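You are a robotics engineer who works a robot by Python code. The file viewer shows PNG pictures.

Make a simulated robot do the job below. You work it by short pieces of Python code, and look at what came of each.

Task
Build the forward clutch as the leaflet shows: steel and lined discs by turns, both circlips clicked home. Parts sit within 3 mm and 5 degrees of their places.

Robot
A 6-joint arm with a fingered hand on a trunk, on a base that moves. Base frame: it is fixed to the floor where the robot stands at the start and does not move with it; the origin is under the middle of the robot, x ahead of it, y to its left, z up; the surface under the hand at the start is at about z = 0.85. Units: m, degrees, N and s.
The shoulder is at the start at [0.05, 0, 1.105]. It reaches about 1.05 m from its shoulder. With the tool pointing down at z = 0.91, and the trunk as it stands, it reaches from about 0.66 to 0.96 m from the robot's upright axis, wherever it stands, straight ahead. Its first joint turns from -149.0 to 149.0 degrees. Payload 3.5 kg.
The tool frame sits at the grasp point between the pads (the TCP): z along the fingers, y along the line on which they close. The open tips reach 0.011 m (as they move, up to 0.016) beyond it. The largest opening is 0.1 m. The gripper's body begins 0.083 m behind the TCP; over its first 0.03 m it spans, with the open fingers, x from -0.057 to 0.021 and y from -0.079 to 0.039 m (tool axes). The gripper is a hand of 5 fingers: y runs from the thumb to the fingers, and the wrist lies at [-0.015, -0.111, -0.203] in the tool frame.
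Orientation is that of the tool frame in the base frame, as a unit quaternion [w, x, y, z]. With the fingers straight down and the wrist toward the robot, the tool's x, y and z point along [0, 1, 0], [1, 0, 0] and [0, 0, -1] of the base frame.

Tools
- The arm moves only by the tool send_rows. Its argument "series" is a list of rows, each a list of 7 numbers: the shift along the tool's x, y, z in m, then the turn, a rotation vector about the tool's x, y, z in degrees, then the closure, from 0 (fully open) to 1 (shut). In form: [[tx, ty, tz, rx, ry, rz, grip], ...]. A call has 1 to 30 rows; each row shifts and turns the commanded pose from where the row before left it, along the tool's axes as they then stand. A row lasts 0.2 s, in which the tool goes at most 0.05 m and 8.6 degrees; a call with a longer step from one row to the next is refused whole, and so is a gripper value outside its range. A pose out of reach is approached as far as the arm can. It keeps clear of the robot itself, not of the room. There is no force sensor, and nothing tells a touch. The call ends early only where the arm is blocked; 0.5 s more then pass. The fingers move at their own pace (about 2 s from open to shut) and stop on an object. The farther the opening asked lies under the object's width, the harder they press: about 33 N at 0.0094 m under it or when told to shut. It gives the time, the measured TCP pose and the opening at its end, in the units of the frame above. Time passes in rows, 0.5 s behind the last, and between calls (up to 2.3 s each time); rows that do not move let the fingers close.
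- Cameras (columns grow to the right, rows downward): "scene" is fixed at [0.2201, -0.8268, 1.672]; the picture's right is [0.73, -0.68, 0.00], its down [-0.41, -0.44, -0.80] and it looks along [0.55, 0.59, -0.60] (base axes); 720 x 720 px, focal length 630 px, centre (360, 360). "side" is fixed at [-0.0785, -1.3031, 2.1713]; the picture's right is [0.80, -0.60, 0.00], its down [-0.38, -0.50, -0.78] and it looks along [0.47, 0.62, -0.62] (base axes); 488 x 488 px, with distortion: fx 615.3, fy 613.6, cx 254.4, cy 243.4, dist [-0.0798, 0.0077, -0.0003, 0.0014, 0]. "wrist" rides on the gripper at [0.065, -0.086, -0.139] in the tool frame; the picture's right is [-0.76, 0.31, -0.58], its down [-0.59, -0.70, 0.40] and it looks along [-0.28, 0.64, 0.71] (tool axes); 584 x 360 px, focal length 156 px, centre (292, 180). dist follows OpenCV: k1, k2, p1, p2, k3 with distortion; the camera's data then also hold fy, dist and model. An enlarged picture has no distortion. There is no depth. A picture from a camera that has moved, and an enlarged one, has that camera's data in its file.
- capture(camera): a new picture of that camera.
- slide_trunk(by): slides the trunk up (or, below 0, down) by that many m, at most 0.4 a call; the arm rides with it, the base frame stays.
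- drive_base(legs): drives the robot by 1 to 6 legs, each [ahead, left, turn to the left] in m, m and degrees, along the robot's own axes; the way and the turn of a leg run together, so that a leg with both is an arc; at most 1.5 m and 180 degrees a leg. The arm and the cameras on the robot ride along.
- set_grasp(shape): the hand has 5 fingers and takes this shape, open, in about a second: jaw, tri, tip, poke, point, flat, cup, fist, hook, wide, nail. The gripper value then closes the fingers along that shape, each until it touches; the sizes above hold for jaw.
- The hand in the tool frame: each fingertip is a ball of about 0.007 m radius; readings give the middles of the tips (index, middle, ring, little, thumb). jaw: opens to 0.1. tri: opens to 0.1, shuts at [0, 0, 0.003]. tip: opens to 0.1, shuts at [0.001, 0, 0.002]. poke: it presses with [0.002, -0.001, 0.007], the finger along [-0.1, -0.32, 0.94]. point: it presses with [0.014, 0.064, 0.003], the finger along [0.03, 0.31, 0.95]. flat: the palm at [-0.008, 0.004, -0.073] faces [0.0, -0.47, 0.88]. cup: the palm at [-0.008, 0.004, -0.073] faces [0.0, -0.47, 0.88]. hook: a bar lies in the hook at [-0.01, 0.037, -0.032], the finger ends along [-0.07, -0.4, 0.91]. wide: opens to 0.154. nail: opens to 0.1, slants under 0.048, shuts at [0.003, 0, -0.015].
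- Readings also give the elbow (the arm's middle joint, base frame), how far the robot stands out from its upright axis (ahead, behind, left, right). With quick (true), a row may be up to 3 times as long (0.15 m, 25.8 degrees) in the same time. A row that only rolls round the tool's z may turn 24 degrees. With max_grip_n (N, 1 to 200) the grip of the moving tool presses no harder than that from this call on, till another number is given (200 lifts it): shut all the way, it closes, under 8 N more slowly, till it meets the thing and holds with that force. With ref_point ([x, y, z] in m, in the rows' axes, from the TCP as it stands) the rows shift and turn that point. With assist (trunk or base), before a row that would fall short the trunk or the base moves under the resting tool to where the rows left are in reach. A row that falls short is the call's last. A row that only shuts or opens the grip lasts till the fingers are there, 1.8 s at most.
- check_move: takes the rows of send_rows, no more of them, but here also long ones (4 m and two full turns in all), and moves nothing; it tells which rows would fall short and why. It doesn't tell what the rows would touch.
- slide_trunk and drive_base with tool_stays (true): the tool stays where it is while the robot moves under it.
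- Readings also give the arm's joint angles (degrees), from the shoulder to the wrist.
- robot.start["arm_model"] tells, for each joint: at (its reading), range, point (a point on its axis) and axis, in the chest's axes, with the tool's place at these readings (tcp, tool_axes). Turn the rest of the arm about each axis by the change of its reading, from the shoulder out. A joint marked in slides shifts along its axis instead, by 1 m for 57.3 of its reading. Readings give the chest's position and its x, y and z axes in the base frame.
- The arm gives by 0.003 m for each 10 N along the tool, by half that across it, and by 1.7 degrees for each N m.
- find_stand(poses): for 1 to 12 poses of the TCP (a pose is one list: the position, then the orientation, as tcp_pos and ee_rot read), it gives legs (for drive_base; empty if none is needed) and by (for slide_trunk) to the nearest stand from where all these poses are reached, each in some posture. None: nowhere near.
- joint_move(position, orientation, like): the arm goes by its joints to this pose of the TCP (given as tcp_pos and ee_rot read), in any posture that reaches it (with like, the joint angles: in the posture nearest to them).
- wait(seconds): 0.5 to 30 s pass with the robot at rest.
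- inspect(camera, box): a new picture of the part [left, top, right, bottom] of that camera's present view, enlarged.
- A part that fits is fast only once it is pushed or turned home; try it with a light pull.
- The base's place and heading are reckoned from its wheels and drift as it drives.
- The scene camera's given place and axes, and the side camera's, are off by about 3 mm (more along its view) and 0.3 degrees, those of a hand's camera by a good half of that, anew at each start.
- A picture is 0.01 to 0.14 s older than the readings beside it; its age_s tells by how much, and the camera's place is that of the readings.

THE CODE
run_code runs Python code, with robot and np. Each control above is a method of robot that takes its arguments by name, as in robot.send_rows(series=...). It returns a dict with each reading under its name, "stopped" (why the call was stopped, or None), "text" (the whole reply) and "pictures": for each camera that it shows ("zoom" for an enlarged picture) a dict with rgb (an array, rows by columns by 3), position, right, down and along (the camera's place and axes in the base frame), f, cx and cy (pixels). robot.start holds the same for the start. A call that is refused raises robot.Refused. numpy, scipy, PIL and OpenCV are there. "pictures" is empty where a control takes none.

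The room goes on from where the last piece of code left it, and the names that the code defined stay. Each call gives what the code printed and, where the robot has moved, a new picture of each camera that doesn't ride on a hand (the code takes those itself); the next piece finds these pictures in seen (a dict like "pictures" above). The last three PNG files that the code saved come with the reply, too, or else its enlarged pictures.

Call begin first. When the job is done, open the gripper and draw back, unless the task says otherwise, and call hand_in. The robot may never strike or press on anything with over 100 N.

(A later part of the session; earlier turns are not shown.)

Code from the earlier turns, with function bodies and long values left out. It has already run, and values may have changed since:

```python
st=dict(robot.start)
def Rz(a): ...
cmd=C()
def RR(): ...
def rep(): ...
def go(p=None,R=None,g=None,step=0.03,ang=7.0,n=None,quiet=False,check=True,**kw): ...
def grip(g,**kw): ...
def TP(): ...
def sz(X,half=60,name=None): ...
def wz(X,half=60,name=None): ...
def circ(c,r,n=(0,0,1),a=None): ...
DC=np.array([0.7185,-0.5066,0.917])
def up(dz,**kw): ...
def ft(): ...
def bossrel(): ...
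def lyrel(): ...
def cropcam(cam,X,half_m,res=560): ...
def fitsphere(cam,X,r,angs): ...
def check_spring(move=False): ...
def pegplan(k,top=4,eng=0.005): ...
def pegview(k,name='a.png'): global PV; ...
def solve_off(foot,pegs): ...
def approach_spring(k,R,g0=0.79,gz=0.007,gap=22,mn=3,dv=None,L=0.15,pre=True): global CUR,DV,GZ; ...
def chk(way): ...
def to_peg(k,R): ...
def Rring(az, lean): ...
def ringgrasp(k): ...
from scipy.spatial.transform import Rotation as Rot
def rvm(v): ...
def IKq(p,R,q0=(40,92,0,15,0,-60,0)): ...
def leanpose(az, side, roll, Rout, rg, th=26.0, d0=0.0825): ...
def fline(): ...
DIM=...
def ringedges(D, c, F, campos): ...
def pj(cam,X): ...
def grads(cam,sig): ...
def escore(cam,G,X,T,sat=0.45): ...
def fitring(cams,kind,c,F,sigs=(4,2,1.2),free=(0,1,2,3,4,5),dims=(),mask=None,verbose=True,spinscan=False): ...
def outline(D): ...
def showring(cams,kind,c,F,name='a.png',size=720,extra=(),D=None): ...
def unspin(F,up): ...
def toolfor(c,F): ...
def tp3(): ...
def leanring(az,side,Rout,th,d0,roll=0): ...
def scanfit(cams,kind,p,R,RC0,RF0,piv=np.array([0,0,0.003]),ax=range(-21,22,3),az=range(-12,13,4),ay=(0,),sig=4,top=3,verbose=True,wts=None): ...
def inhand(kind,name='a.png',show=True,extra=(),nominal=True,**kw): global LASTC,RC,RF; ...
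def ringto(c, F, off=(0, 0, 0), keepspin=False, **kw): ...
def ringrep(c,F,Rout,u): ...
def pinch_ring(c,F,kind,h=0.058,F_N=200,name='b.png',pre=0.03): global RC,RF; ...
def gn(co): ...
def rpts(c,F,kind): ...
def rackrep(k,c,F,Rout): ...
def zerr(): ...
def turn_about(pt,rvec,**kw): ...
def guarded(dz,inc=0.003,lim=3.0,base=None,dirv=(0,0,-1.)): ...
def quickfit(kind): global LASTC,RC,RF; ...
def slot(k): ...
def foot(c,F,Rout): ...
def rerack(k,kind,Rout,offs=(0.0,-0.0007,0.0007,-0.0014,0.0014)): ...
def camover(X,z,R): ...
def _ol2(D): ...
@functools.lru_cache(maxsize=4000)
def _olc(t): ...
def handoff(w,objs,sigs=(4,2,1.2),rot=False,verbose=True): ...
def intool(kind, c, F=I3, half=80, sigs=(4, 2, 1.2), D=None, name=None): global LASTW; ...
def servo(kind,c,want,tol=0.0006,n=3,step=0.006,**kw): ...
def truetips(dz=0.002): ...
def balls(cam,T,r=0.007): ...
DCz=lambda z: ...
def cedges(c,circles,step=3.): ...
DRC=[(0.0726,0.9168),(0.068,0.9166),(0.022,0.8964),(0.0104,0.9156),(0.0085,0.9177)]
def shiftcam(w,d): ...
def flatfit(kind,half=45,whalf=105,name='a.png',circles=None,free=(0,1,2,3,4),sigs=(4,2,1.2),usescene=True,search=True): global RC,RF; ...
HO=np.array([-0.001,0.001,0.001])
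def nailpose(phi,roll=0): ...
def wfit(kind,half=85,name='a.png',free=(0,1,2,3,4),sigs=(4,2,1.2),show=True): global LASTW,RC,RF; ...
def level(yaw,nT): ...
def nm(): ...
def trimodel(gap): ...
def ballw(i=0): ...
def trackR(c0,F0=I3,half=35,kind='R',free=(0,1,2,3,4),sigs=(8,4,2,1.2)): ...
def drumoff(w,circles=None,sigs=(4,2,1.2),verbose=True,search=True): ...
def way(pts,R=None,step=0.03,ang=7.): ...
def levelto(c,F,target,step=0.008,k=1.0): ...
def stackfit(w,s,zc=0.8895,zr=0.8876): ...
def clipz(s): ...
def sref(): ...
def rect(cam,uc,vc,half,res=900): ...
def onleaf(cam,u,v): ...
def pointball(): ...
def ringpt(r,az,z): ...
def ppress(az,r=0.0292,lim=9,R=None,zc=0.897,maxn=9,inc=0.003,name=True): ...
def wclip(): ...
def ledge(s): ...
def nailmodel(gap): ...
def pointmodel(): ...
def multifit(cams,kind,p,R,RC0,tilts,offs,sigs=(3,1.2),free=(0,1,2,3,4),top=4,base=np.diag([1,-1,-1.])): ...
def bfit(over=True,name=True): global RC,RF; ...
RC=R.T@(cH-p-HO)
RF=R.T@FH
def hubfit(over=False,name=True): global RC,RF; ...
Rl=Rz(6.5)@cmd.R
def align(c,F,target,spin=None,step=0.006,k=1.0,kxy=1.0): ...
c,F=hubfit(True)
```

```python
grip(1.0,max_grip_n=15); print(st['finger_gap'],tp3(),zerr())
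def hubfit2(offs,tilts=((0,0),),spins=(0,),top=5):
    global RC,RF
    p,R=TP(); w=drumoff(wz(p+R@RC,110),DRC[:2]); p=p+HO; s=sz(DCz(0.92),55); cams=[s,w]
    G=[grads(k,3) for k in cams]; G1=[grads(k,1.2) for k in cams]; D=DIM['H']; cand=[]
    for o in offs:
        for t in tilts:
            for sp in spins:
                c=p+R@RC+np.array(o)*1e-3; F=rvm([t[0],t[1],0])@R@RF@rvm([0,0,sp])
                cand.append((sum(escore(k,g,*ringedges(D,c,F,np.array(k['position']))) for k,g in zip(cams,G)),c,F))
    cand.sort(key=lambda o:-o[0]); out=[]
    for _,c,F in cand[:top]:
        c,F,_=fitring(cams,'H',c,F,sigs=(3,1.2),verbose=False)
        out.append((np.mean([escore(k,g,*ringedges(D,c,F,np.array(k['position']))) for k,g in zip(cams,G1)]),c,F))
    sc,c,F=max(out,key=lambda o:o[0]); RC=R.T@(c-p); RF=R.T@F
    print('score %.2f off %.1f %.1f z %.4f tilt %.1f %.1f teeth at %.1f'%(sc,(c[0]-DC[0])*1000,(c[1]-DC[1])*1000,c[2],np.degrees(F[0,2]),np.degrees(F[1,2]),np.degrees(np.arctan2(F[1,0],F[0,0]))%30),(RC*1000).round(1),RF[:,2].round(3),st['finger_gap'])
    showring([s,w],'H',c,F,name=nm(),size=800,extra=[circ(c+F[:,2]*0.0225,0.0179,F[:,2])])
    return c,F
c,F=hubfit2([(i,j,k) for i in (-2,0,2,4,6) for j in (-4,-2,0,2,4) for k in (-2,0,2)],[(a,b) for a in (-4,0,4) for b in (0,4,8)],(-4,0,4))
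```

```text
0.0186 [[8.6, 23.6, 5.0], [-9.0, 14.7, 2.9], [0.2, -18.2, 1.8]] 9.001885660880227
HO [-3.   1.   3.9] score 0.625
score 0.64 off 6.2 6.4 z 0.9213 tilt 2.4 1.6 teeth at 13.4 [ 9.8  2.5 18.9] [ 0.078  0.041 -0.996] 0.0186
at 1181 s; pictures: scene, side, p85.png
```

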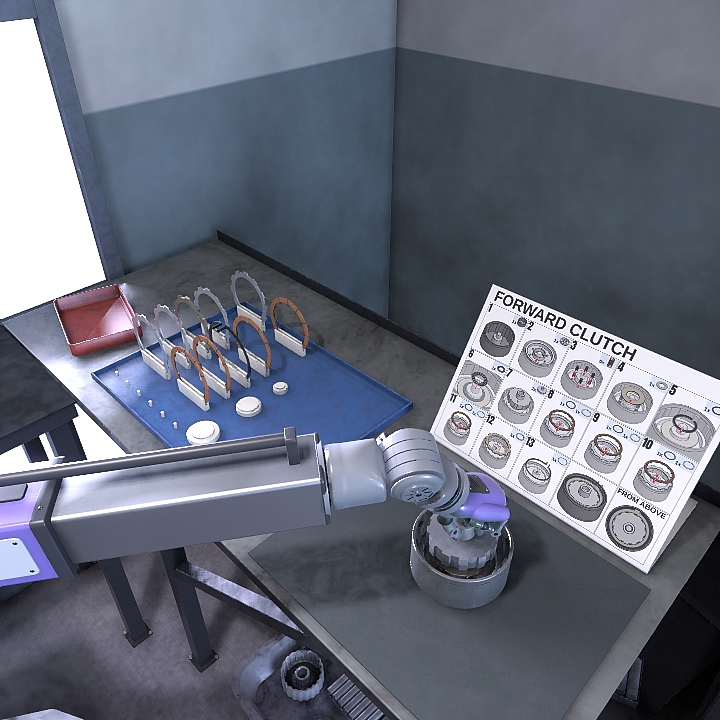

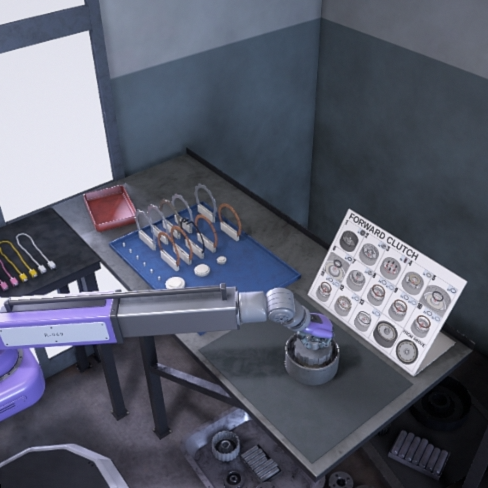

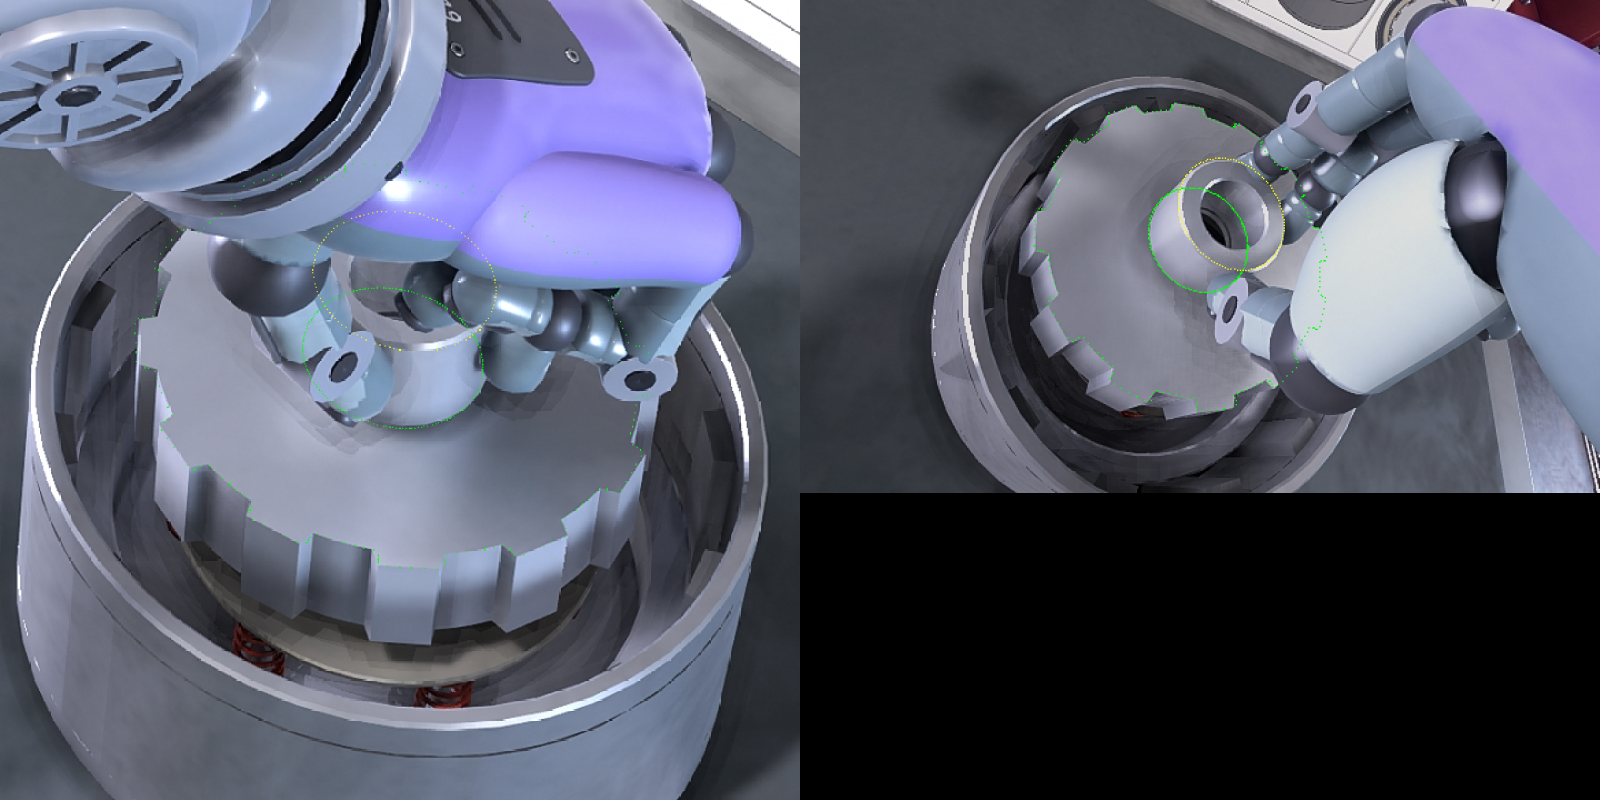

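```python
rep(); print(HO, zerr(), cmd.g)
c,F=hubfit2([(0,0,0),(2,0,0),(-2,0,0),(0,2,0),(0,-2,0)])
```

```text
t 1181.1 tcp [ 0.7189 -0.5104  0.9404] err mm [-6.5  0.2  9. ] rot err [-0.69  0.42 -1.08] gap 0.0186 q [34.4, 93.0, 0.0, 14.8, 14.1, -58.0, -20.5] trunk [-0.6, 0.11] stop None
[-0.003   0.001   0.0039] 9.001885660880227 1.0
HO [-2.8  0.9  3.8] score 0.604
score 0.65 off 6.1 6.4 z 0.9215 tilt 2.6 1.6 teeth at 13.4 [ 9.8  2.3 18.6] [ 0.079  0.043 -0.996] 0.0186
at 1181 s; pictures: p86.png
```

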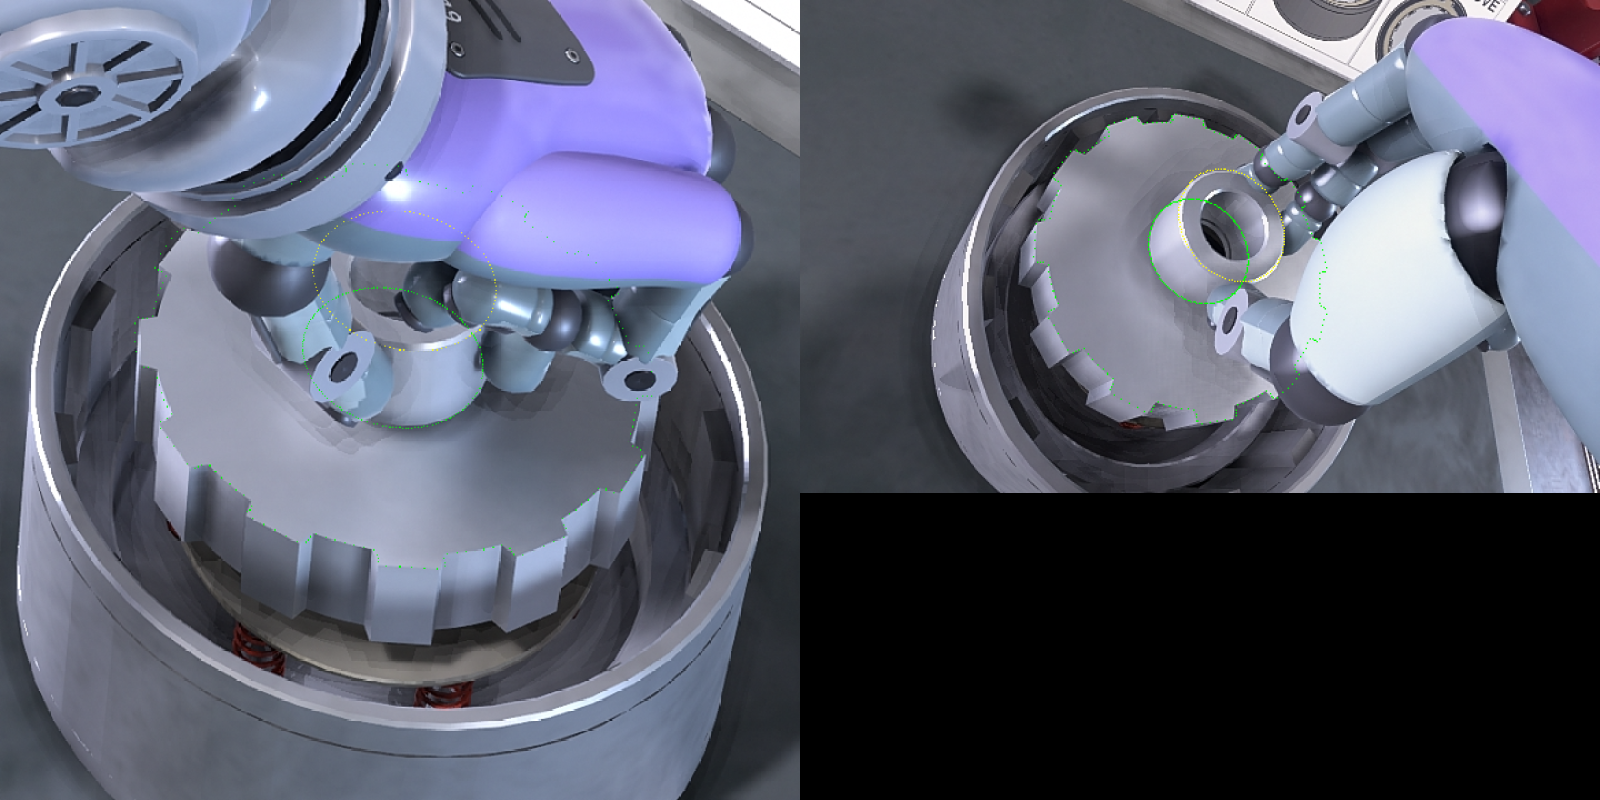

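```python
go(cmd.p+np.array([-0.003,-0.003,0.0007]),step=0.002)
go(cmd.p+np.array([-0.002,-0.002,0.0]),step=0.002)
c,F=hubfit2([(0,0,0),(2,2,0),(-2,-2,0),(4,4,0),(0,0,3),(0,0,-3)])
```

```text
t 1182.3 tcp [ 0.7172 -0.5121  0.9406] err mm [-5.2  1.5  8.5] rot err [-0.71  0.26 -1.09] gap 0.0213 q [34.7, 93.1, 0.0, 14.7, 14.3, -58.0, -20.8] trunk [-0.6, 0.11] stop None
t 1183.0 tcp [ 0.7148 -0.5151  0.9402] err mm [-5.6  0.5  8.1] rot err [-0.71  0.26 -1.09] gap 0.0201 q [35.0, 93.0, 0.0, 14.7, 14.5, -58.0, -21.1] trunk [-0.6, 0.11] stop None
HO [-3.9  0.6  2.8] score 0.691
score 0.55 off -3.4 3.4 z 0.9227 tilt -1.2 0.4 teeth at 13.2 [10.9 -2.1 16.6] [ 0.04  -0.013 -0.999] 0.0201
at 1183 s; pictures: scene, side, p87.png
```

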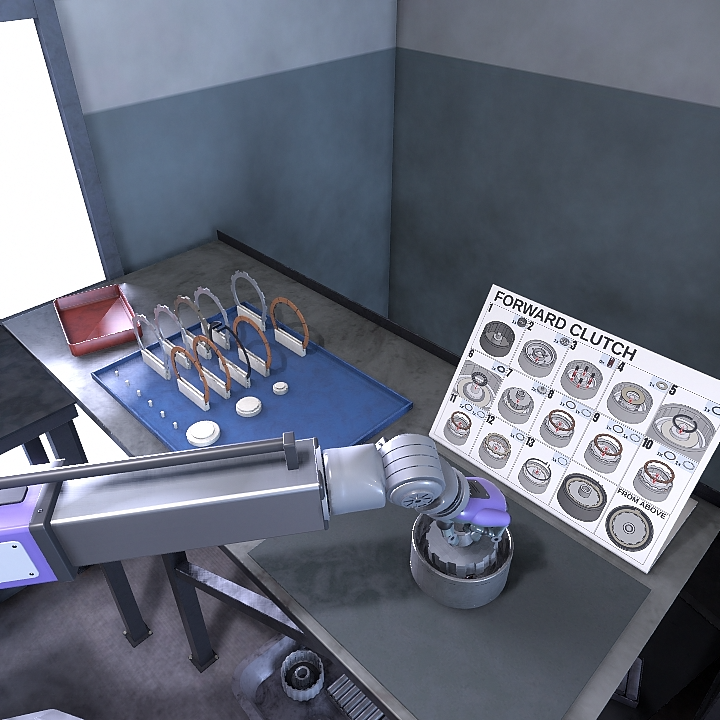

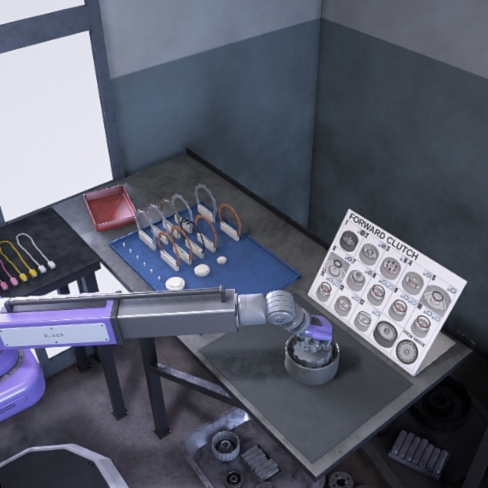

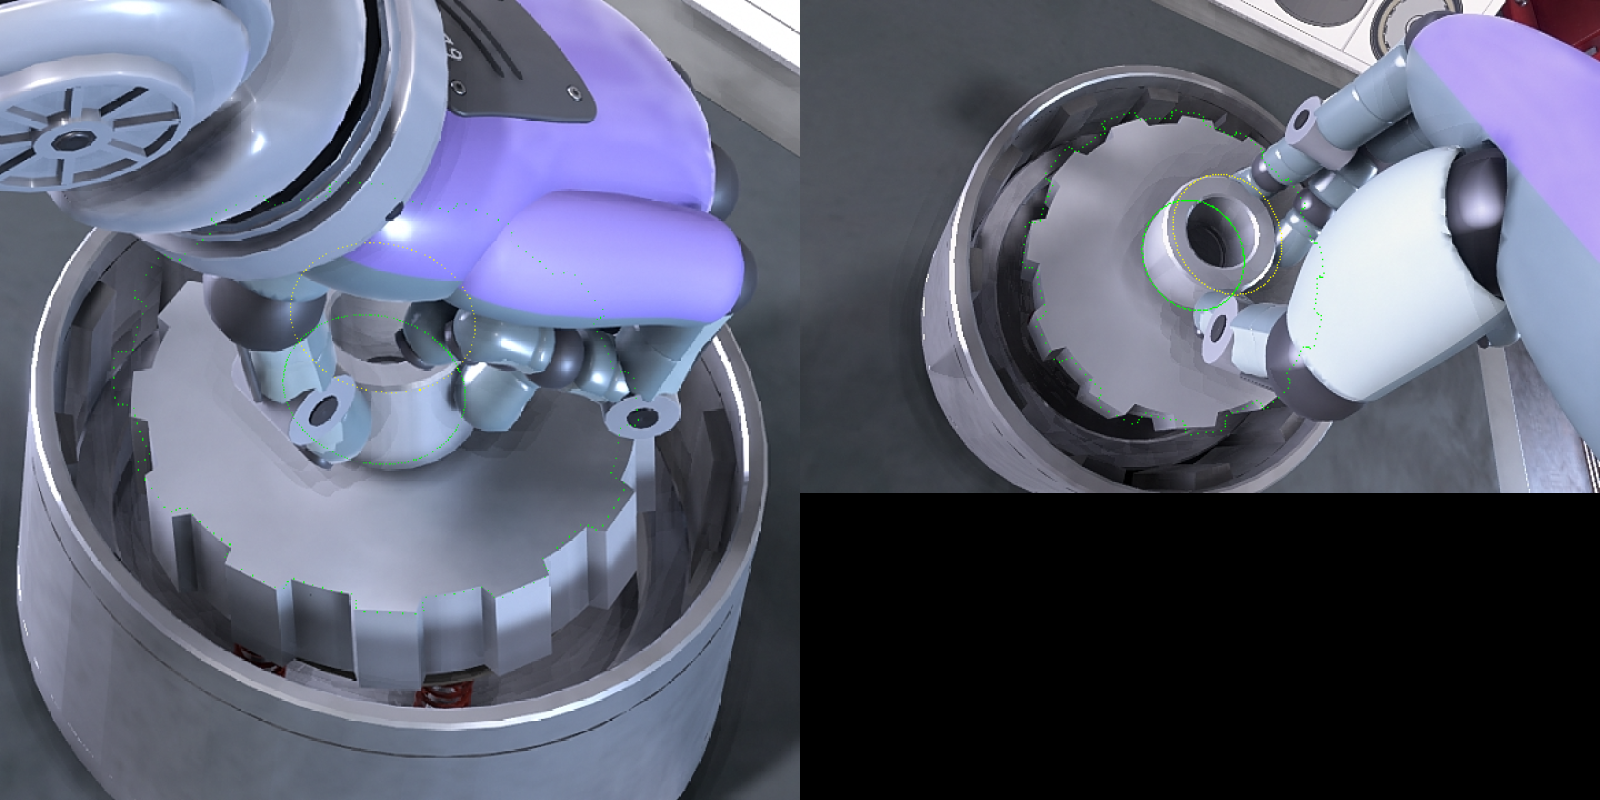

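```python
RC=np.array([9.8,2.3,18.6])*1e-3; RF=TP()[1].T@Rz(13.4)
import itertools
offs=[(i,j,k) for i in (-3,-1.5,0,1.5,3) for j in (-3,-1.5,0,1.5,3) for k in (0,-2,-4,-6,-8)]
c,F=hubfit2(offs,tilts=((0,0),(3,0),(-3,0),(0,3),(0,-3)),top=6)
print(ft() if callable(ft) else '')
```

```text
HO [-3.9  0.6  2.9] score 0.688
score 0.58 off -0.7 0.6 z 0.9147 tilt -1.1 1.4 teeth at 10.0 [ 8.6  1.2 24.7] [ 0.057 -0.015 -0.998] 0.0201
[[8.5, 21.3, 4.1], [1.1, -21.2, 3.1]]
at 1183 s; pictures: p88.png
```

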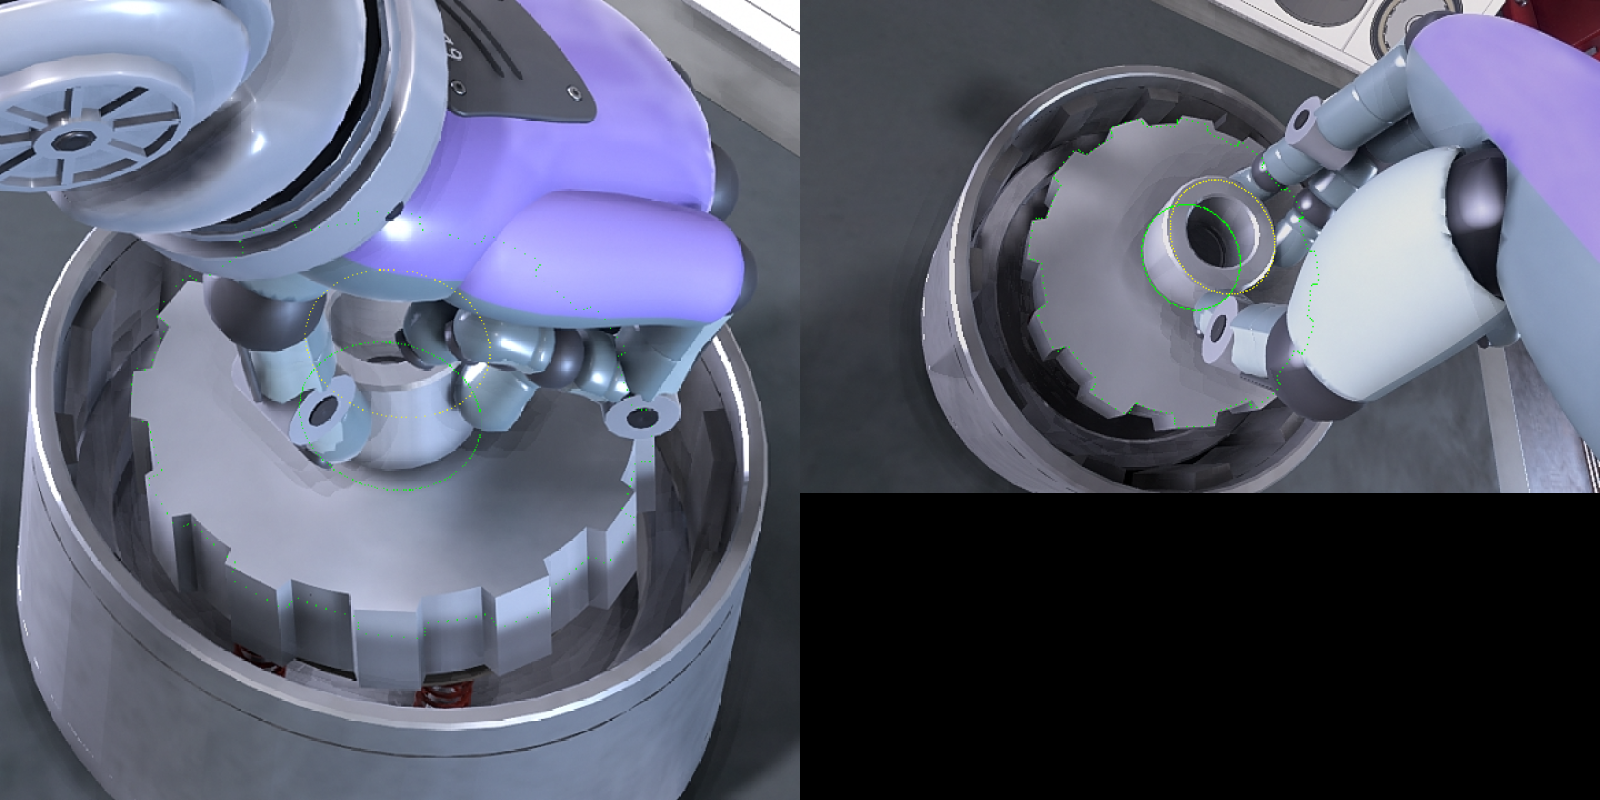

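```python
p,R=TP(); w=drumoff(wz(p+R@RC,110),DRC[:2]); s=sz(DCz(0.92),55)
def sc(k,c,F,D=DIM['H']): return escore(k,grads(k,1.2),*ringedges(D,c,F,np.array(k['position'])))
res=[]
for z in (0.915,0.918,0.921):
  for sp in (10,13):
    for dx,dy in ((0,0),(-2,0),(2,2),(-2,-2)):
        c0=np.array([DC[0]+dx*1e-3,DC[1]+dy*1e-3,z]); F0=Rz(sp)
        c,F,_=fitring([s,w],'H',c0,F0,sigs=(4,2.5,1.2),verbose=False)
        res.append((sc(s,c,F)+sc(w,c,F),sc(s,c,F),sc(w,c,F),c,F))
res.sort(key=lambda o:-o[0])
for r in res[:8]:
    c,F=r[3:]; print(np.round(r[:3],2),((c[:2]-DC[:2])*1000).round(1),c[2].round(4),np.degrees(F[:2,2]).round(1),round(np.degrees(np.arctan2(F[1,0],F[0,0]))%30,1))
c,F=res[0][3:]
showring([s,w],'H',c,F,name=nm(),size=800,extra=[circ(c+F[:,2]*0.0225,0.0179,F[:,2]),cedges(DC,DRC[:2],4.)[0]])
```

```text
HO [-3.6  0.7  2.8] score 0.705
[1.32 0.57 0.75] [-1.1  1.6] 0.9188 [-1.8  7.6] 9.4
[1.15 0.48 0.67] [-0.5  0.7] 0.9144 [-0.9  1.8] 9.9
[1.15 0.5  0.65] [-0.6  0.9] 0.9137 [-2.3  1.1] 9.9
[1.15 0.47 0.67] [-0.3  0.8] 0.9145 [-1.2  1.2] 10.2
[1.14 0.49 0.65] [-0.5  1. ] 0.914 [-2.   0.5] 10.0
[1.14 0.47 0.67] [-0.5  0.9] 0.9151 [-1.9  0.5] 9.9
[1.14 0.48 0.66] [-0.2  0.8] 0.9145 [-2.5  0.6] 9.5
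[1.14 0.46 0.68] [-2.8  3.3] 0.9218 [-1.2  1.5] 9.8
at 1183 s; pictures: p89.png
```

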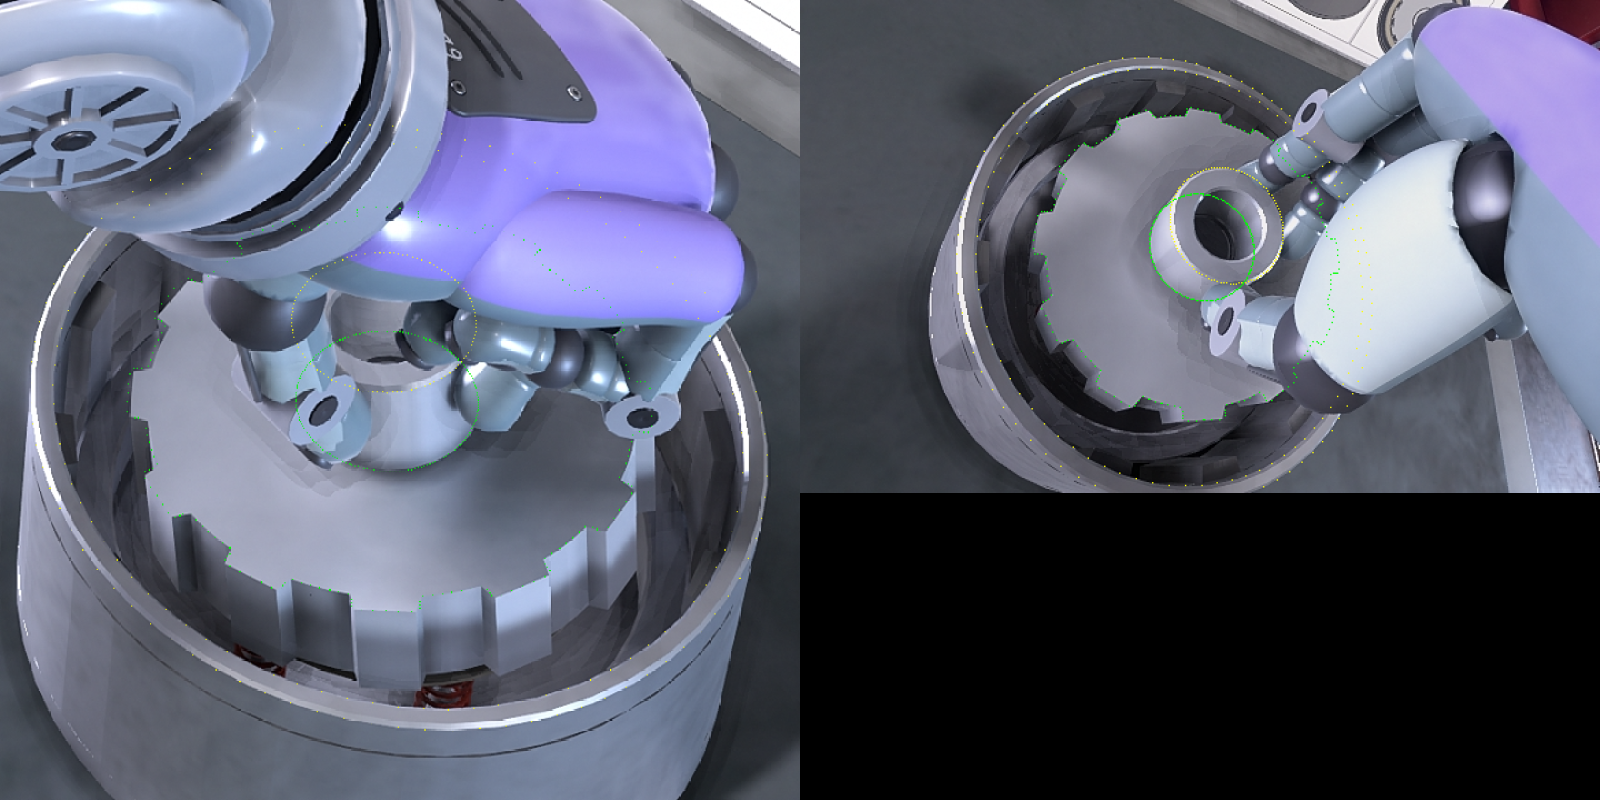

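```python
def hubm(zs,sps=(10,13),tl=((0,0),),dxy=((0,0),),show=True):
    global RC,RF
    p,R=TP(); w=drumoff(wz(DCz(0.915),110),DRC[:2]); s=sz(DCz(0.915),55); p=p+HO
    cams=[s,w]; G=[grads(k,1.2) for k in cams]; G3=[grads(k,3) for k in cams]; D=DIM['H']; cand=[]
    for z in zs:
        for sp in sps:
            for t in tl:
                for d in dxy:
                    c0=np.array([DC[0]+d[0]*1e-3,DC[1]+d[1]*1e-3,z]); F0=rvm([-t[1],t[0],0])@Rz(sp)
                    cand.append((sum(escore(k,g,*ringedges(D,c0,F0,np.array(k['position']))) for k,g in zip(cams,G3)),c0,F0))
    cand.sort(key=lambda o:-o[0]); res=[]
    for _,c0,F0 in cand[:6]:
        c,F,_=fitring(cams,'H',c0,F0,sigs=(3,1.2),verbose=False)
        res.append((np.mean([escore(k,g,*ringedges(D,c,F,np.array(k['position']))) for k,g in zip(cams,G)]),c,F))
    sc_,c,F=max(res,key=lambda o:o[0]); RC=R.T@(c-p); RF=R.T@F
    print('score %.2f off %.1f %.1f z %.4f tilt %.1f %.1f teeth at %.1f'%(sc_,(c[0]-DC[0])*1000,(c[1]-DC[1])*1000,c[2],np.degrees(F[0,2]),np.degrees(F[1,2]),np.degrees(np.arctan2(F[1,0],F[0,0]))%30),(RC*1000).round(1),st['finger_gap'])
    if show: showring(cams,'H',c,F,name=nm(),size=800,extra=[circ(c+F[:,2]*0.0225,0.0179,F[:,2])])
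    return c,F
go(cmd.p+np.array([0.0012,-0.003,-0.001]),step=0.002)
TL=[(i,j) for i in (-3,0,3) for j in (-3,0,3,6)]
c,F=hubm(np.arange(0.902,0.921,0.0015),sps=(6,9,12),tl=TL)
```

```text
t 1183.6 tcp [ 0.7162 -0.5182  0.9384] err mm [-5.4  0.4  7.3] rot err [-0.69  0.42 -1.08] gap 0.0201 q [35.1, 92.8, 0.0, 14.8, 14.6, -57.9, -21.3] trunk [-0.6, 0.11] stop None
HO [-3.7  1.6  2.1] score 0.709
score 0.66 off -0.4 0.2 z 0.9162 tilt -1.5 4.8 teeth at 10.9 [10.  -0.3 21. ] 0.0201
at 1184 s; pictures: scene, side, p90.png
```

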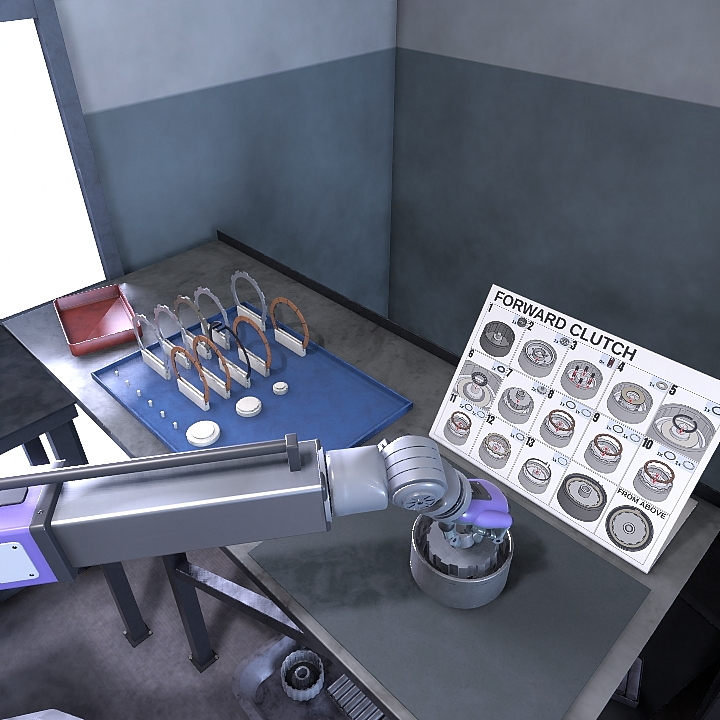

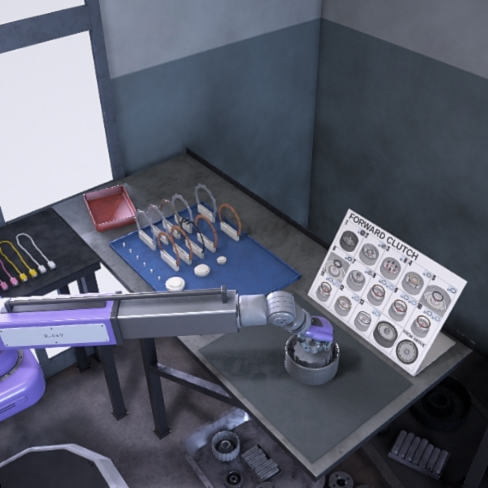

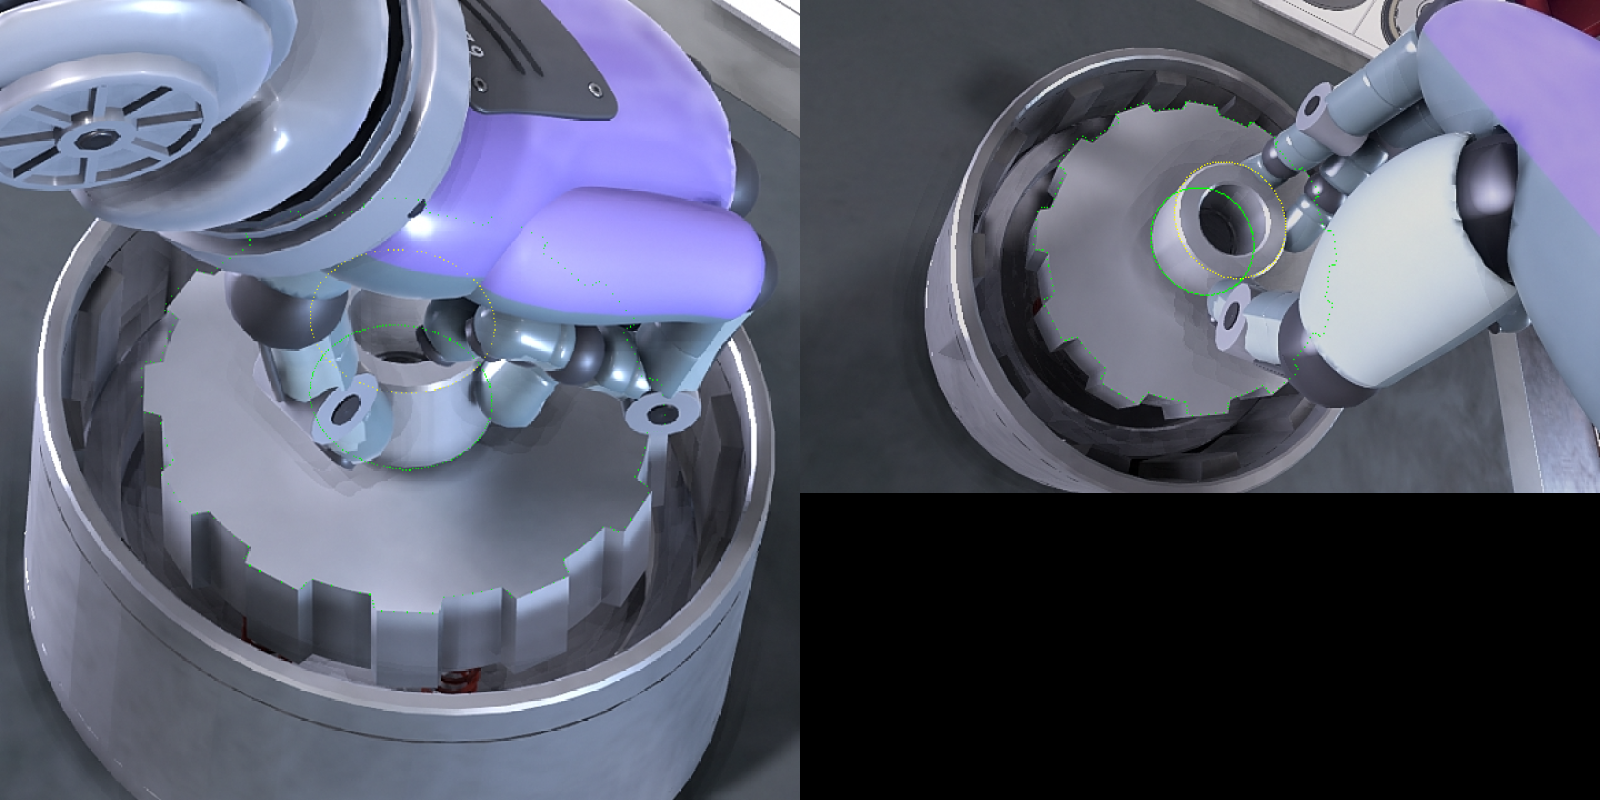

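```python
go(cmd.p+np.array([0.0005,-0.0018,-0.001]),step=0.002)
guarded(0.006,inc=0.002,lim=2.5)
c,F=hubm(np.arange(0.902,0.918,0.0015),sps=(8,11,14),tl=TL)
```

```text
t 1184.5 tcp [ 0.7149 -0.5245  0.9409] err mm [-7.2 -4.1 10.8] rot err [-0.96  0.22 -1.25] gap 0.0158 q [35.3, 93.0, 0.0, 15.0, 14.6, -57.8, -21.5] trunk [-0.6, 0.11] stop None
contact after 6.0 mm [np.float64(0.8), np.float64(2.3), np.float64(3.6)]
HO [-2.  -1.6  6.1] score 0.705
score 0.73 off -0.1 0.3 z 0.9105 tilt -4.3 5.3 teeth at 15.1 [18.2 -5.2 27.5] 0.0082
at 1187 s; pictures: scene, side, p91.png
```

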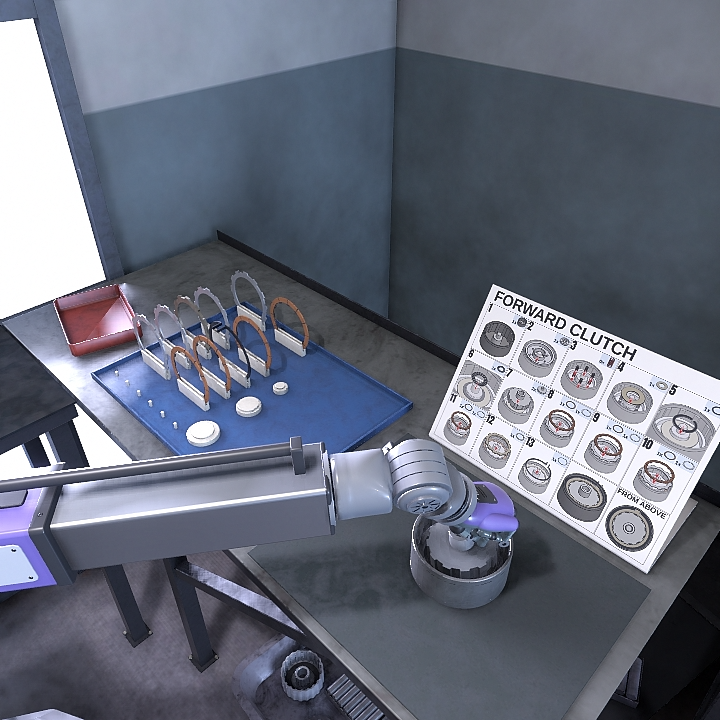

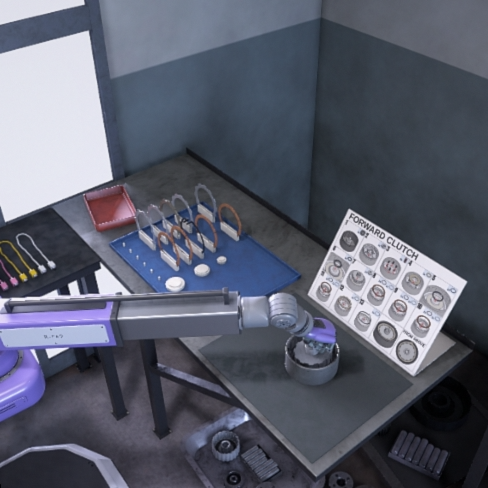

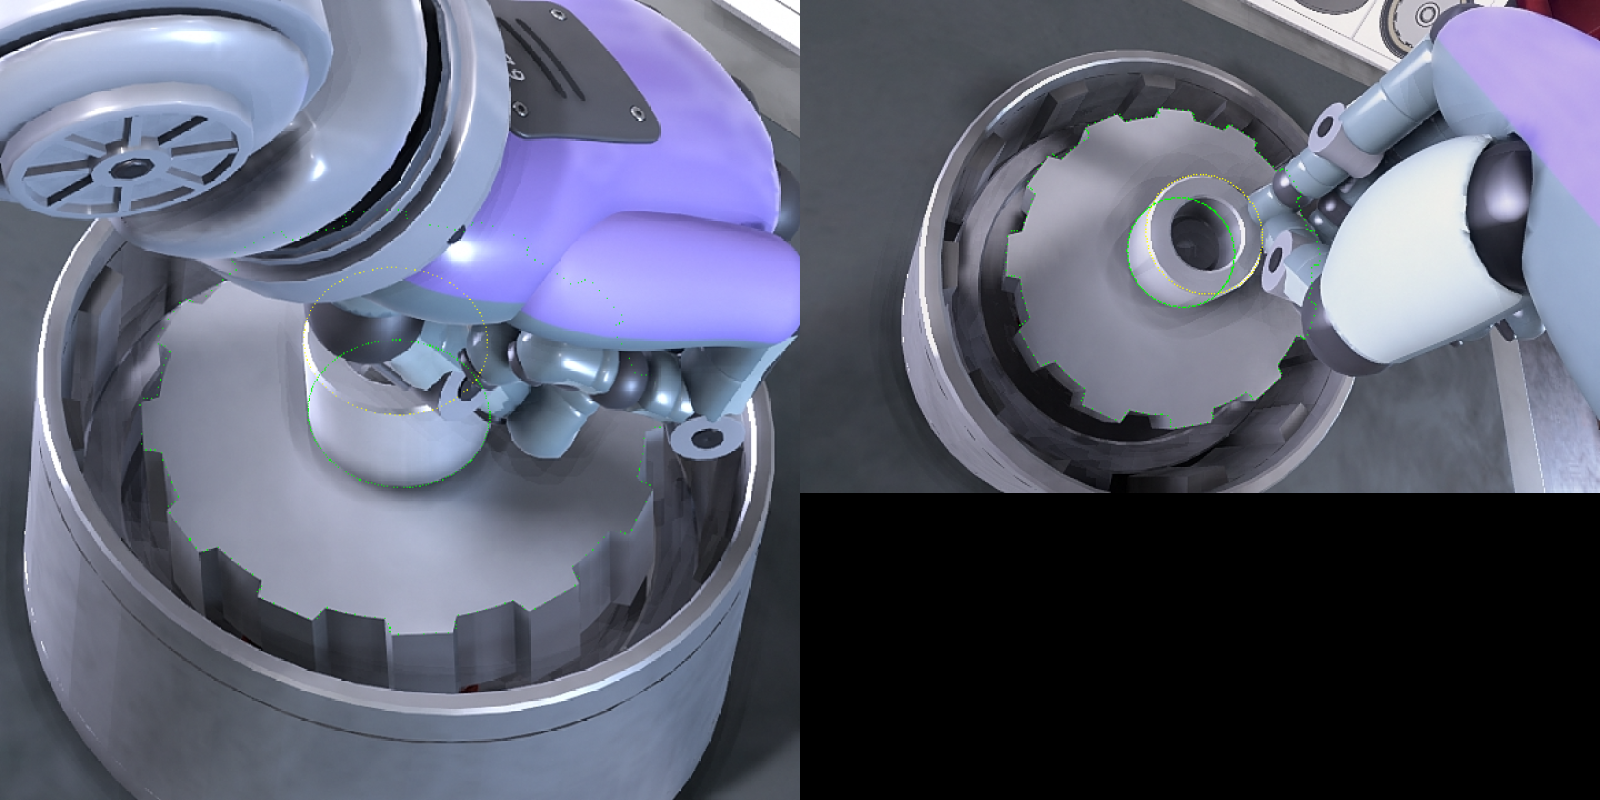

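```python
go(cmd.p+np.array([0,0,0.004]),step=0.004,quiet=True)
grip(0.4); rep()
go(cmd.p+np.array([0,0.004,0.025]),step=0.01)
c,F=hubm(np.arange(0.900,0.913,0.0015),sps=(9,12,15,18),tl=TL)
```

```text
t 1188.5 tcp [ 0.715  -0.5215  0.9358] err mm [-7.1 -1.1  7.7] rot err [-0.62  0.33 -1.08] gap 0.0596 q [35.2, 92.6, 0.0, 15.0, 14.8, -57.7, -21.6] trunk [-0.6, 0.11] stop None
t 1189.5 tcp [ 0.7163 -0.5167  0.9608] err mm [-5.8 -0.3  7.7] rot err [-0.78  0.35 -1.09] gap 0.0595 q [34.9, 94.5, 0.0, 14.9, 14.2, -59.5, -20.7] trunk [-0.6, 0.11] stop None
HO [-3.9  0.9  2.8] score 0.765
score 0.75 off 0.0 0.4 z 0.9044 tilt -0.1 0.3 teeth at 8.6 [ 7.9 -0.1 55.7] 0.0595
at 1190 s; pictures: scene, side, p92.png
```

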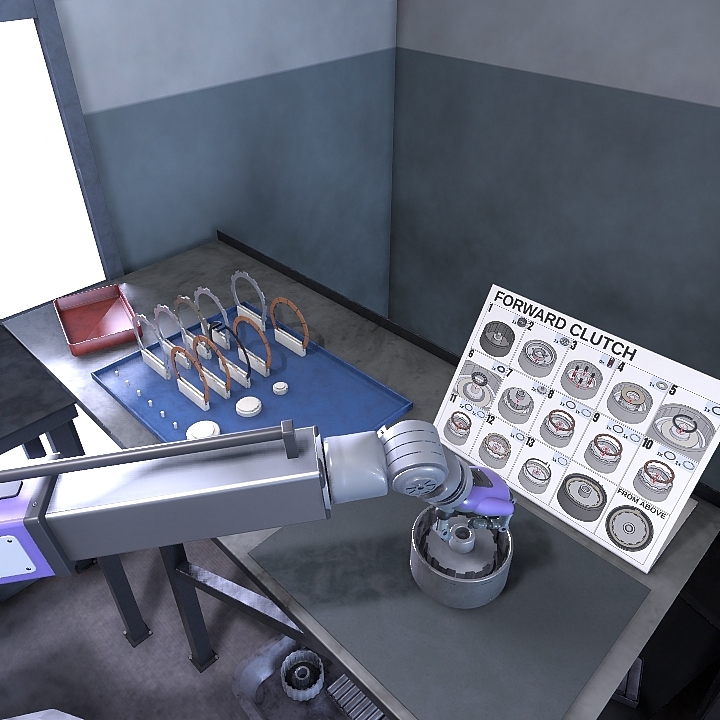

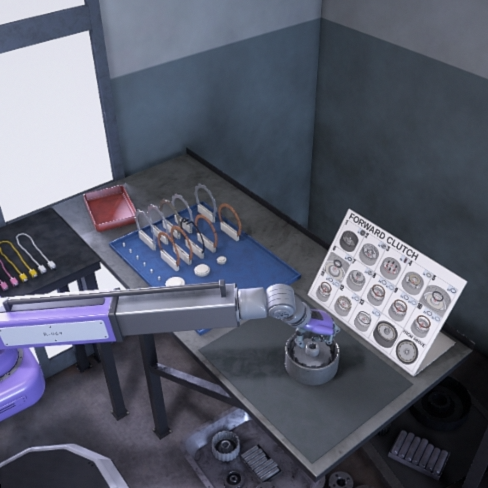

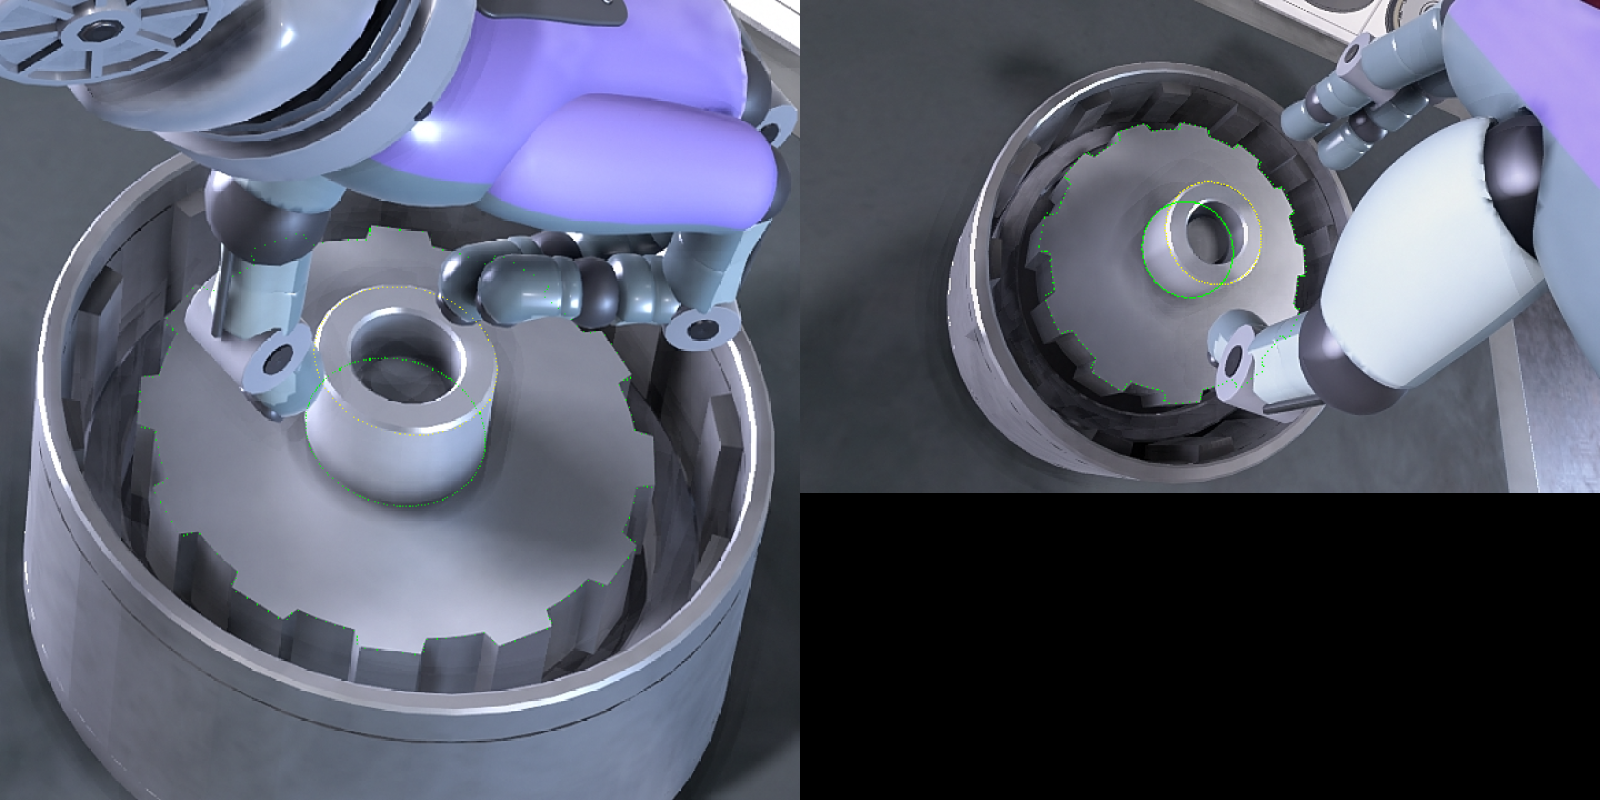

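```python
p,R=TP(); tp=p+HO
tgt=np.array([DC[0],DC[1]+0.0003,0.9245])
d=tgt-tp; print(d)
go(cmd.p+np.array([d[0],d[1],0]),step=0.006,quiet=True)
go(cmd.p+np.array([0,0,d[2]+0.006]),step=0.01)
guarded(0.006,inc=0.003)
grip(0.55); grip(1.0,max_grip_n=8); grip(1.0); rep(); print(st['fingertips'])
c,F=hubm([0.9044],sps=(6,9,12),tl=((0,0),))
```

```text
[ 0.0032  0.0094 -0.0353]
t 1191.3 tcp [ 0.7206 -0.5067  0.9306] err mm [-4.7  0.4  6.8] rot err [-0.62  0.33 -1.08] gap 0.0595 q [34.2, 92.2, 0.0, 14.7, 14.1, -57.1, -20.5] trunk [-0.6, 0.11] stop None
free [np.float64(1.4), np.float64(1.6)]
t 1196.3 tcp [ 0.7191 -0.5069  0.9262] err mm [-6.2  0.2  8.4] rot err [-0.62  0.33 -1.08] gap 0.0283 q [34.2, 91.8, 0.0, 14.6, 14.2, -56.7, -20.6] trunk [-0.6, 0.11] stop None
[[0.0087, 0.02, 0.0047], [-0.009, 0.0196, 0.0048], [-0.0231, -0.0201, -0.0524], [-0.032, -0.0179, -0.0612], [-0.0004, -0.0235, 0.0027]]
HO [-4.   0.8  2.6] score 0.667
score 0.64 off -0.4 0.5 z 0.9045 tilt 0.4 0.8 teeth at 8.8 [-0.8 -0.3 20.2] 0.0283
at 1196 s; pictures: scene, side, p93.png
```

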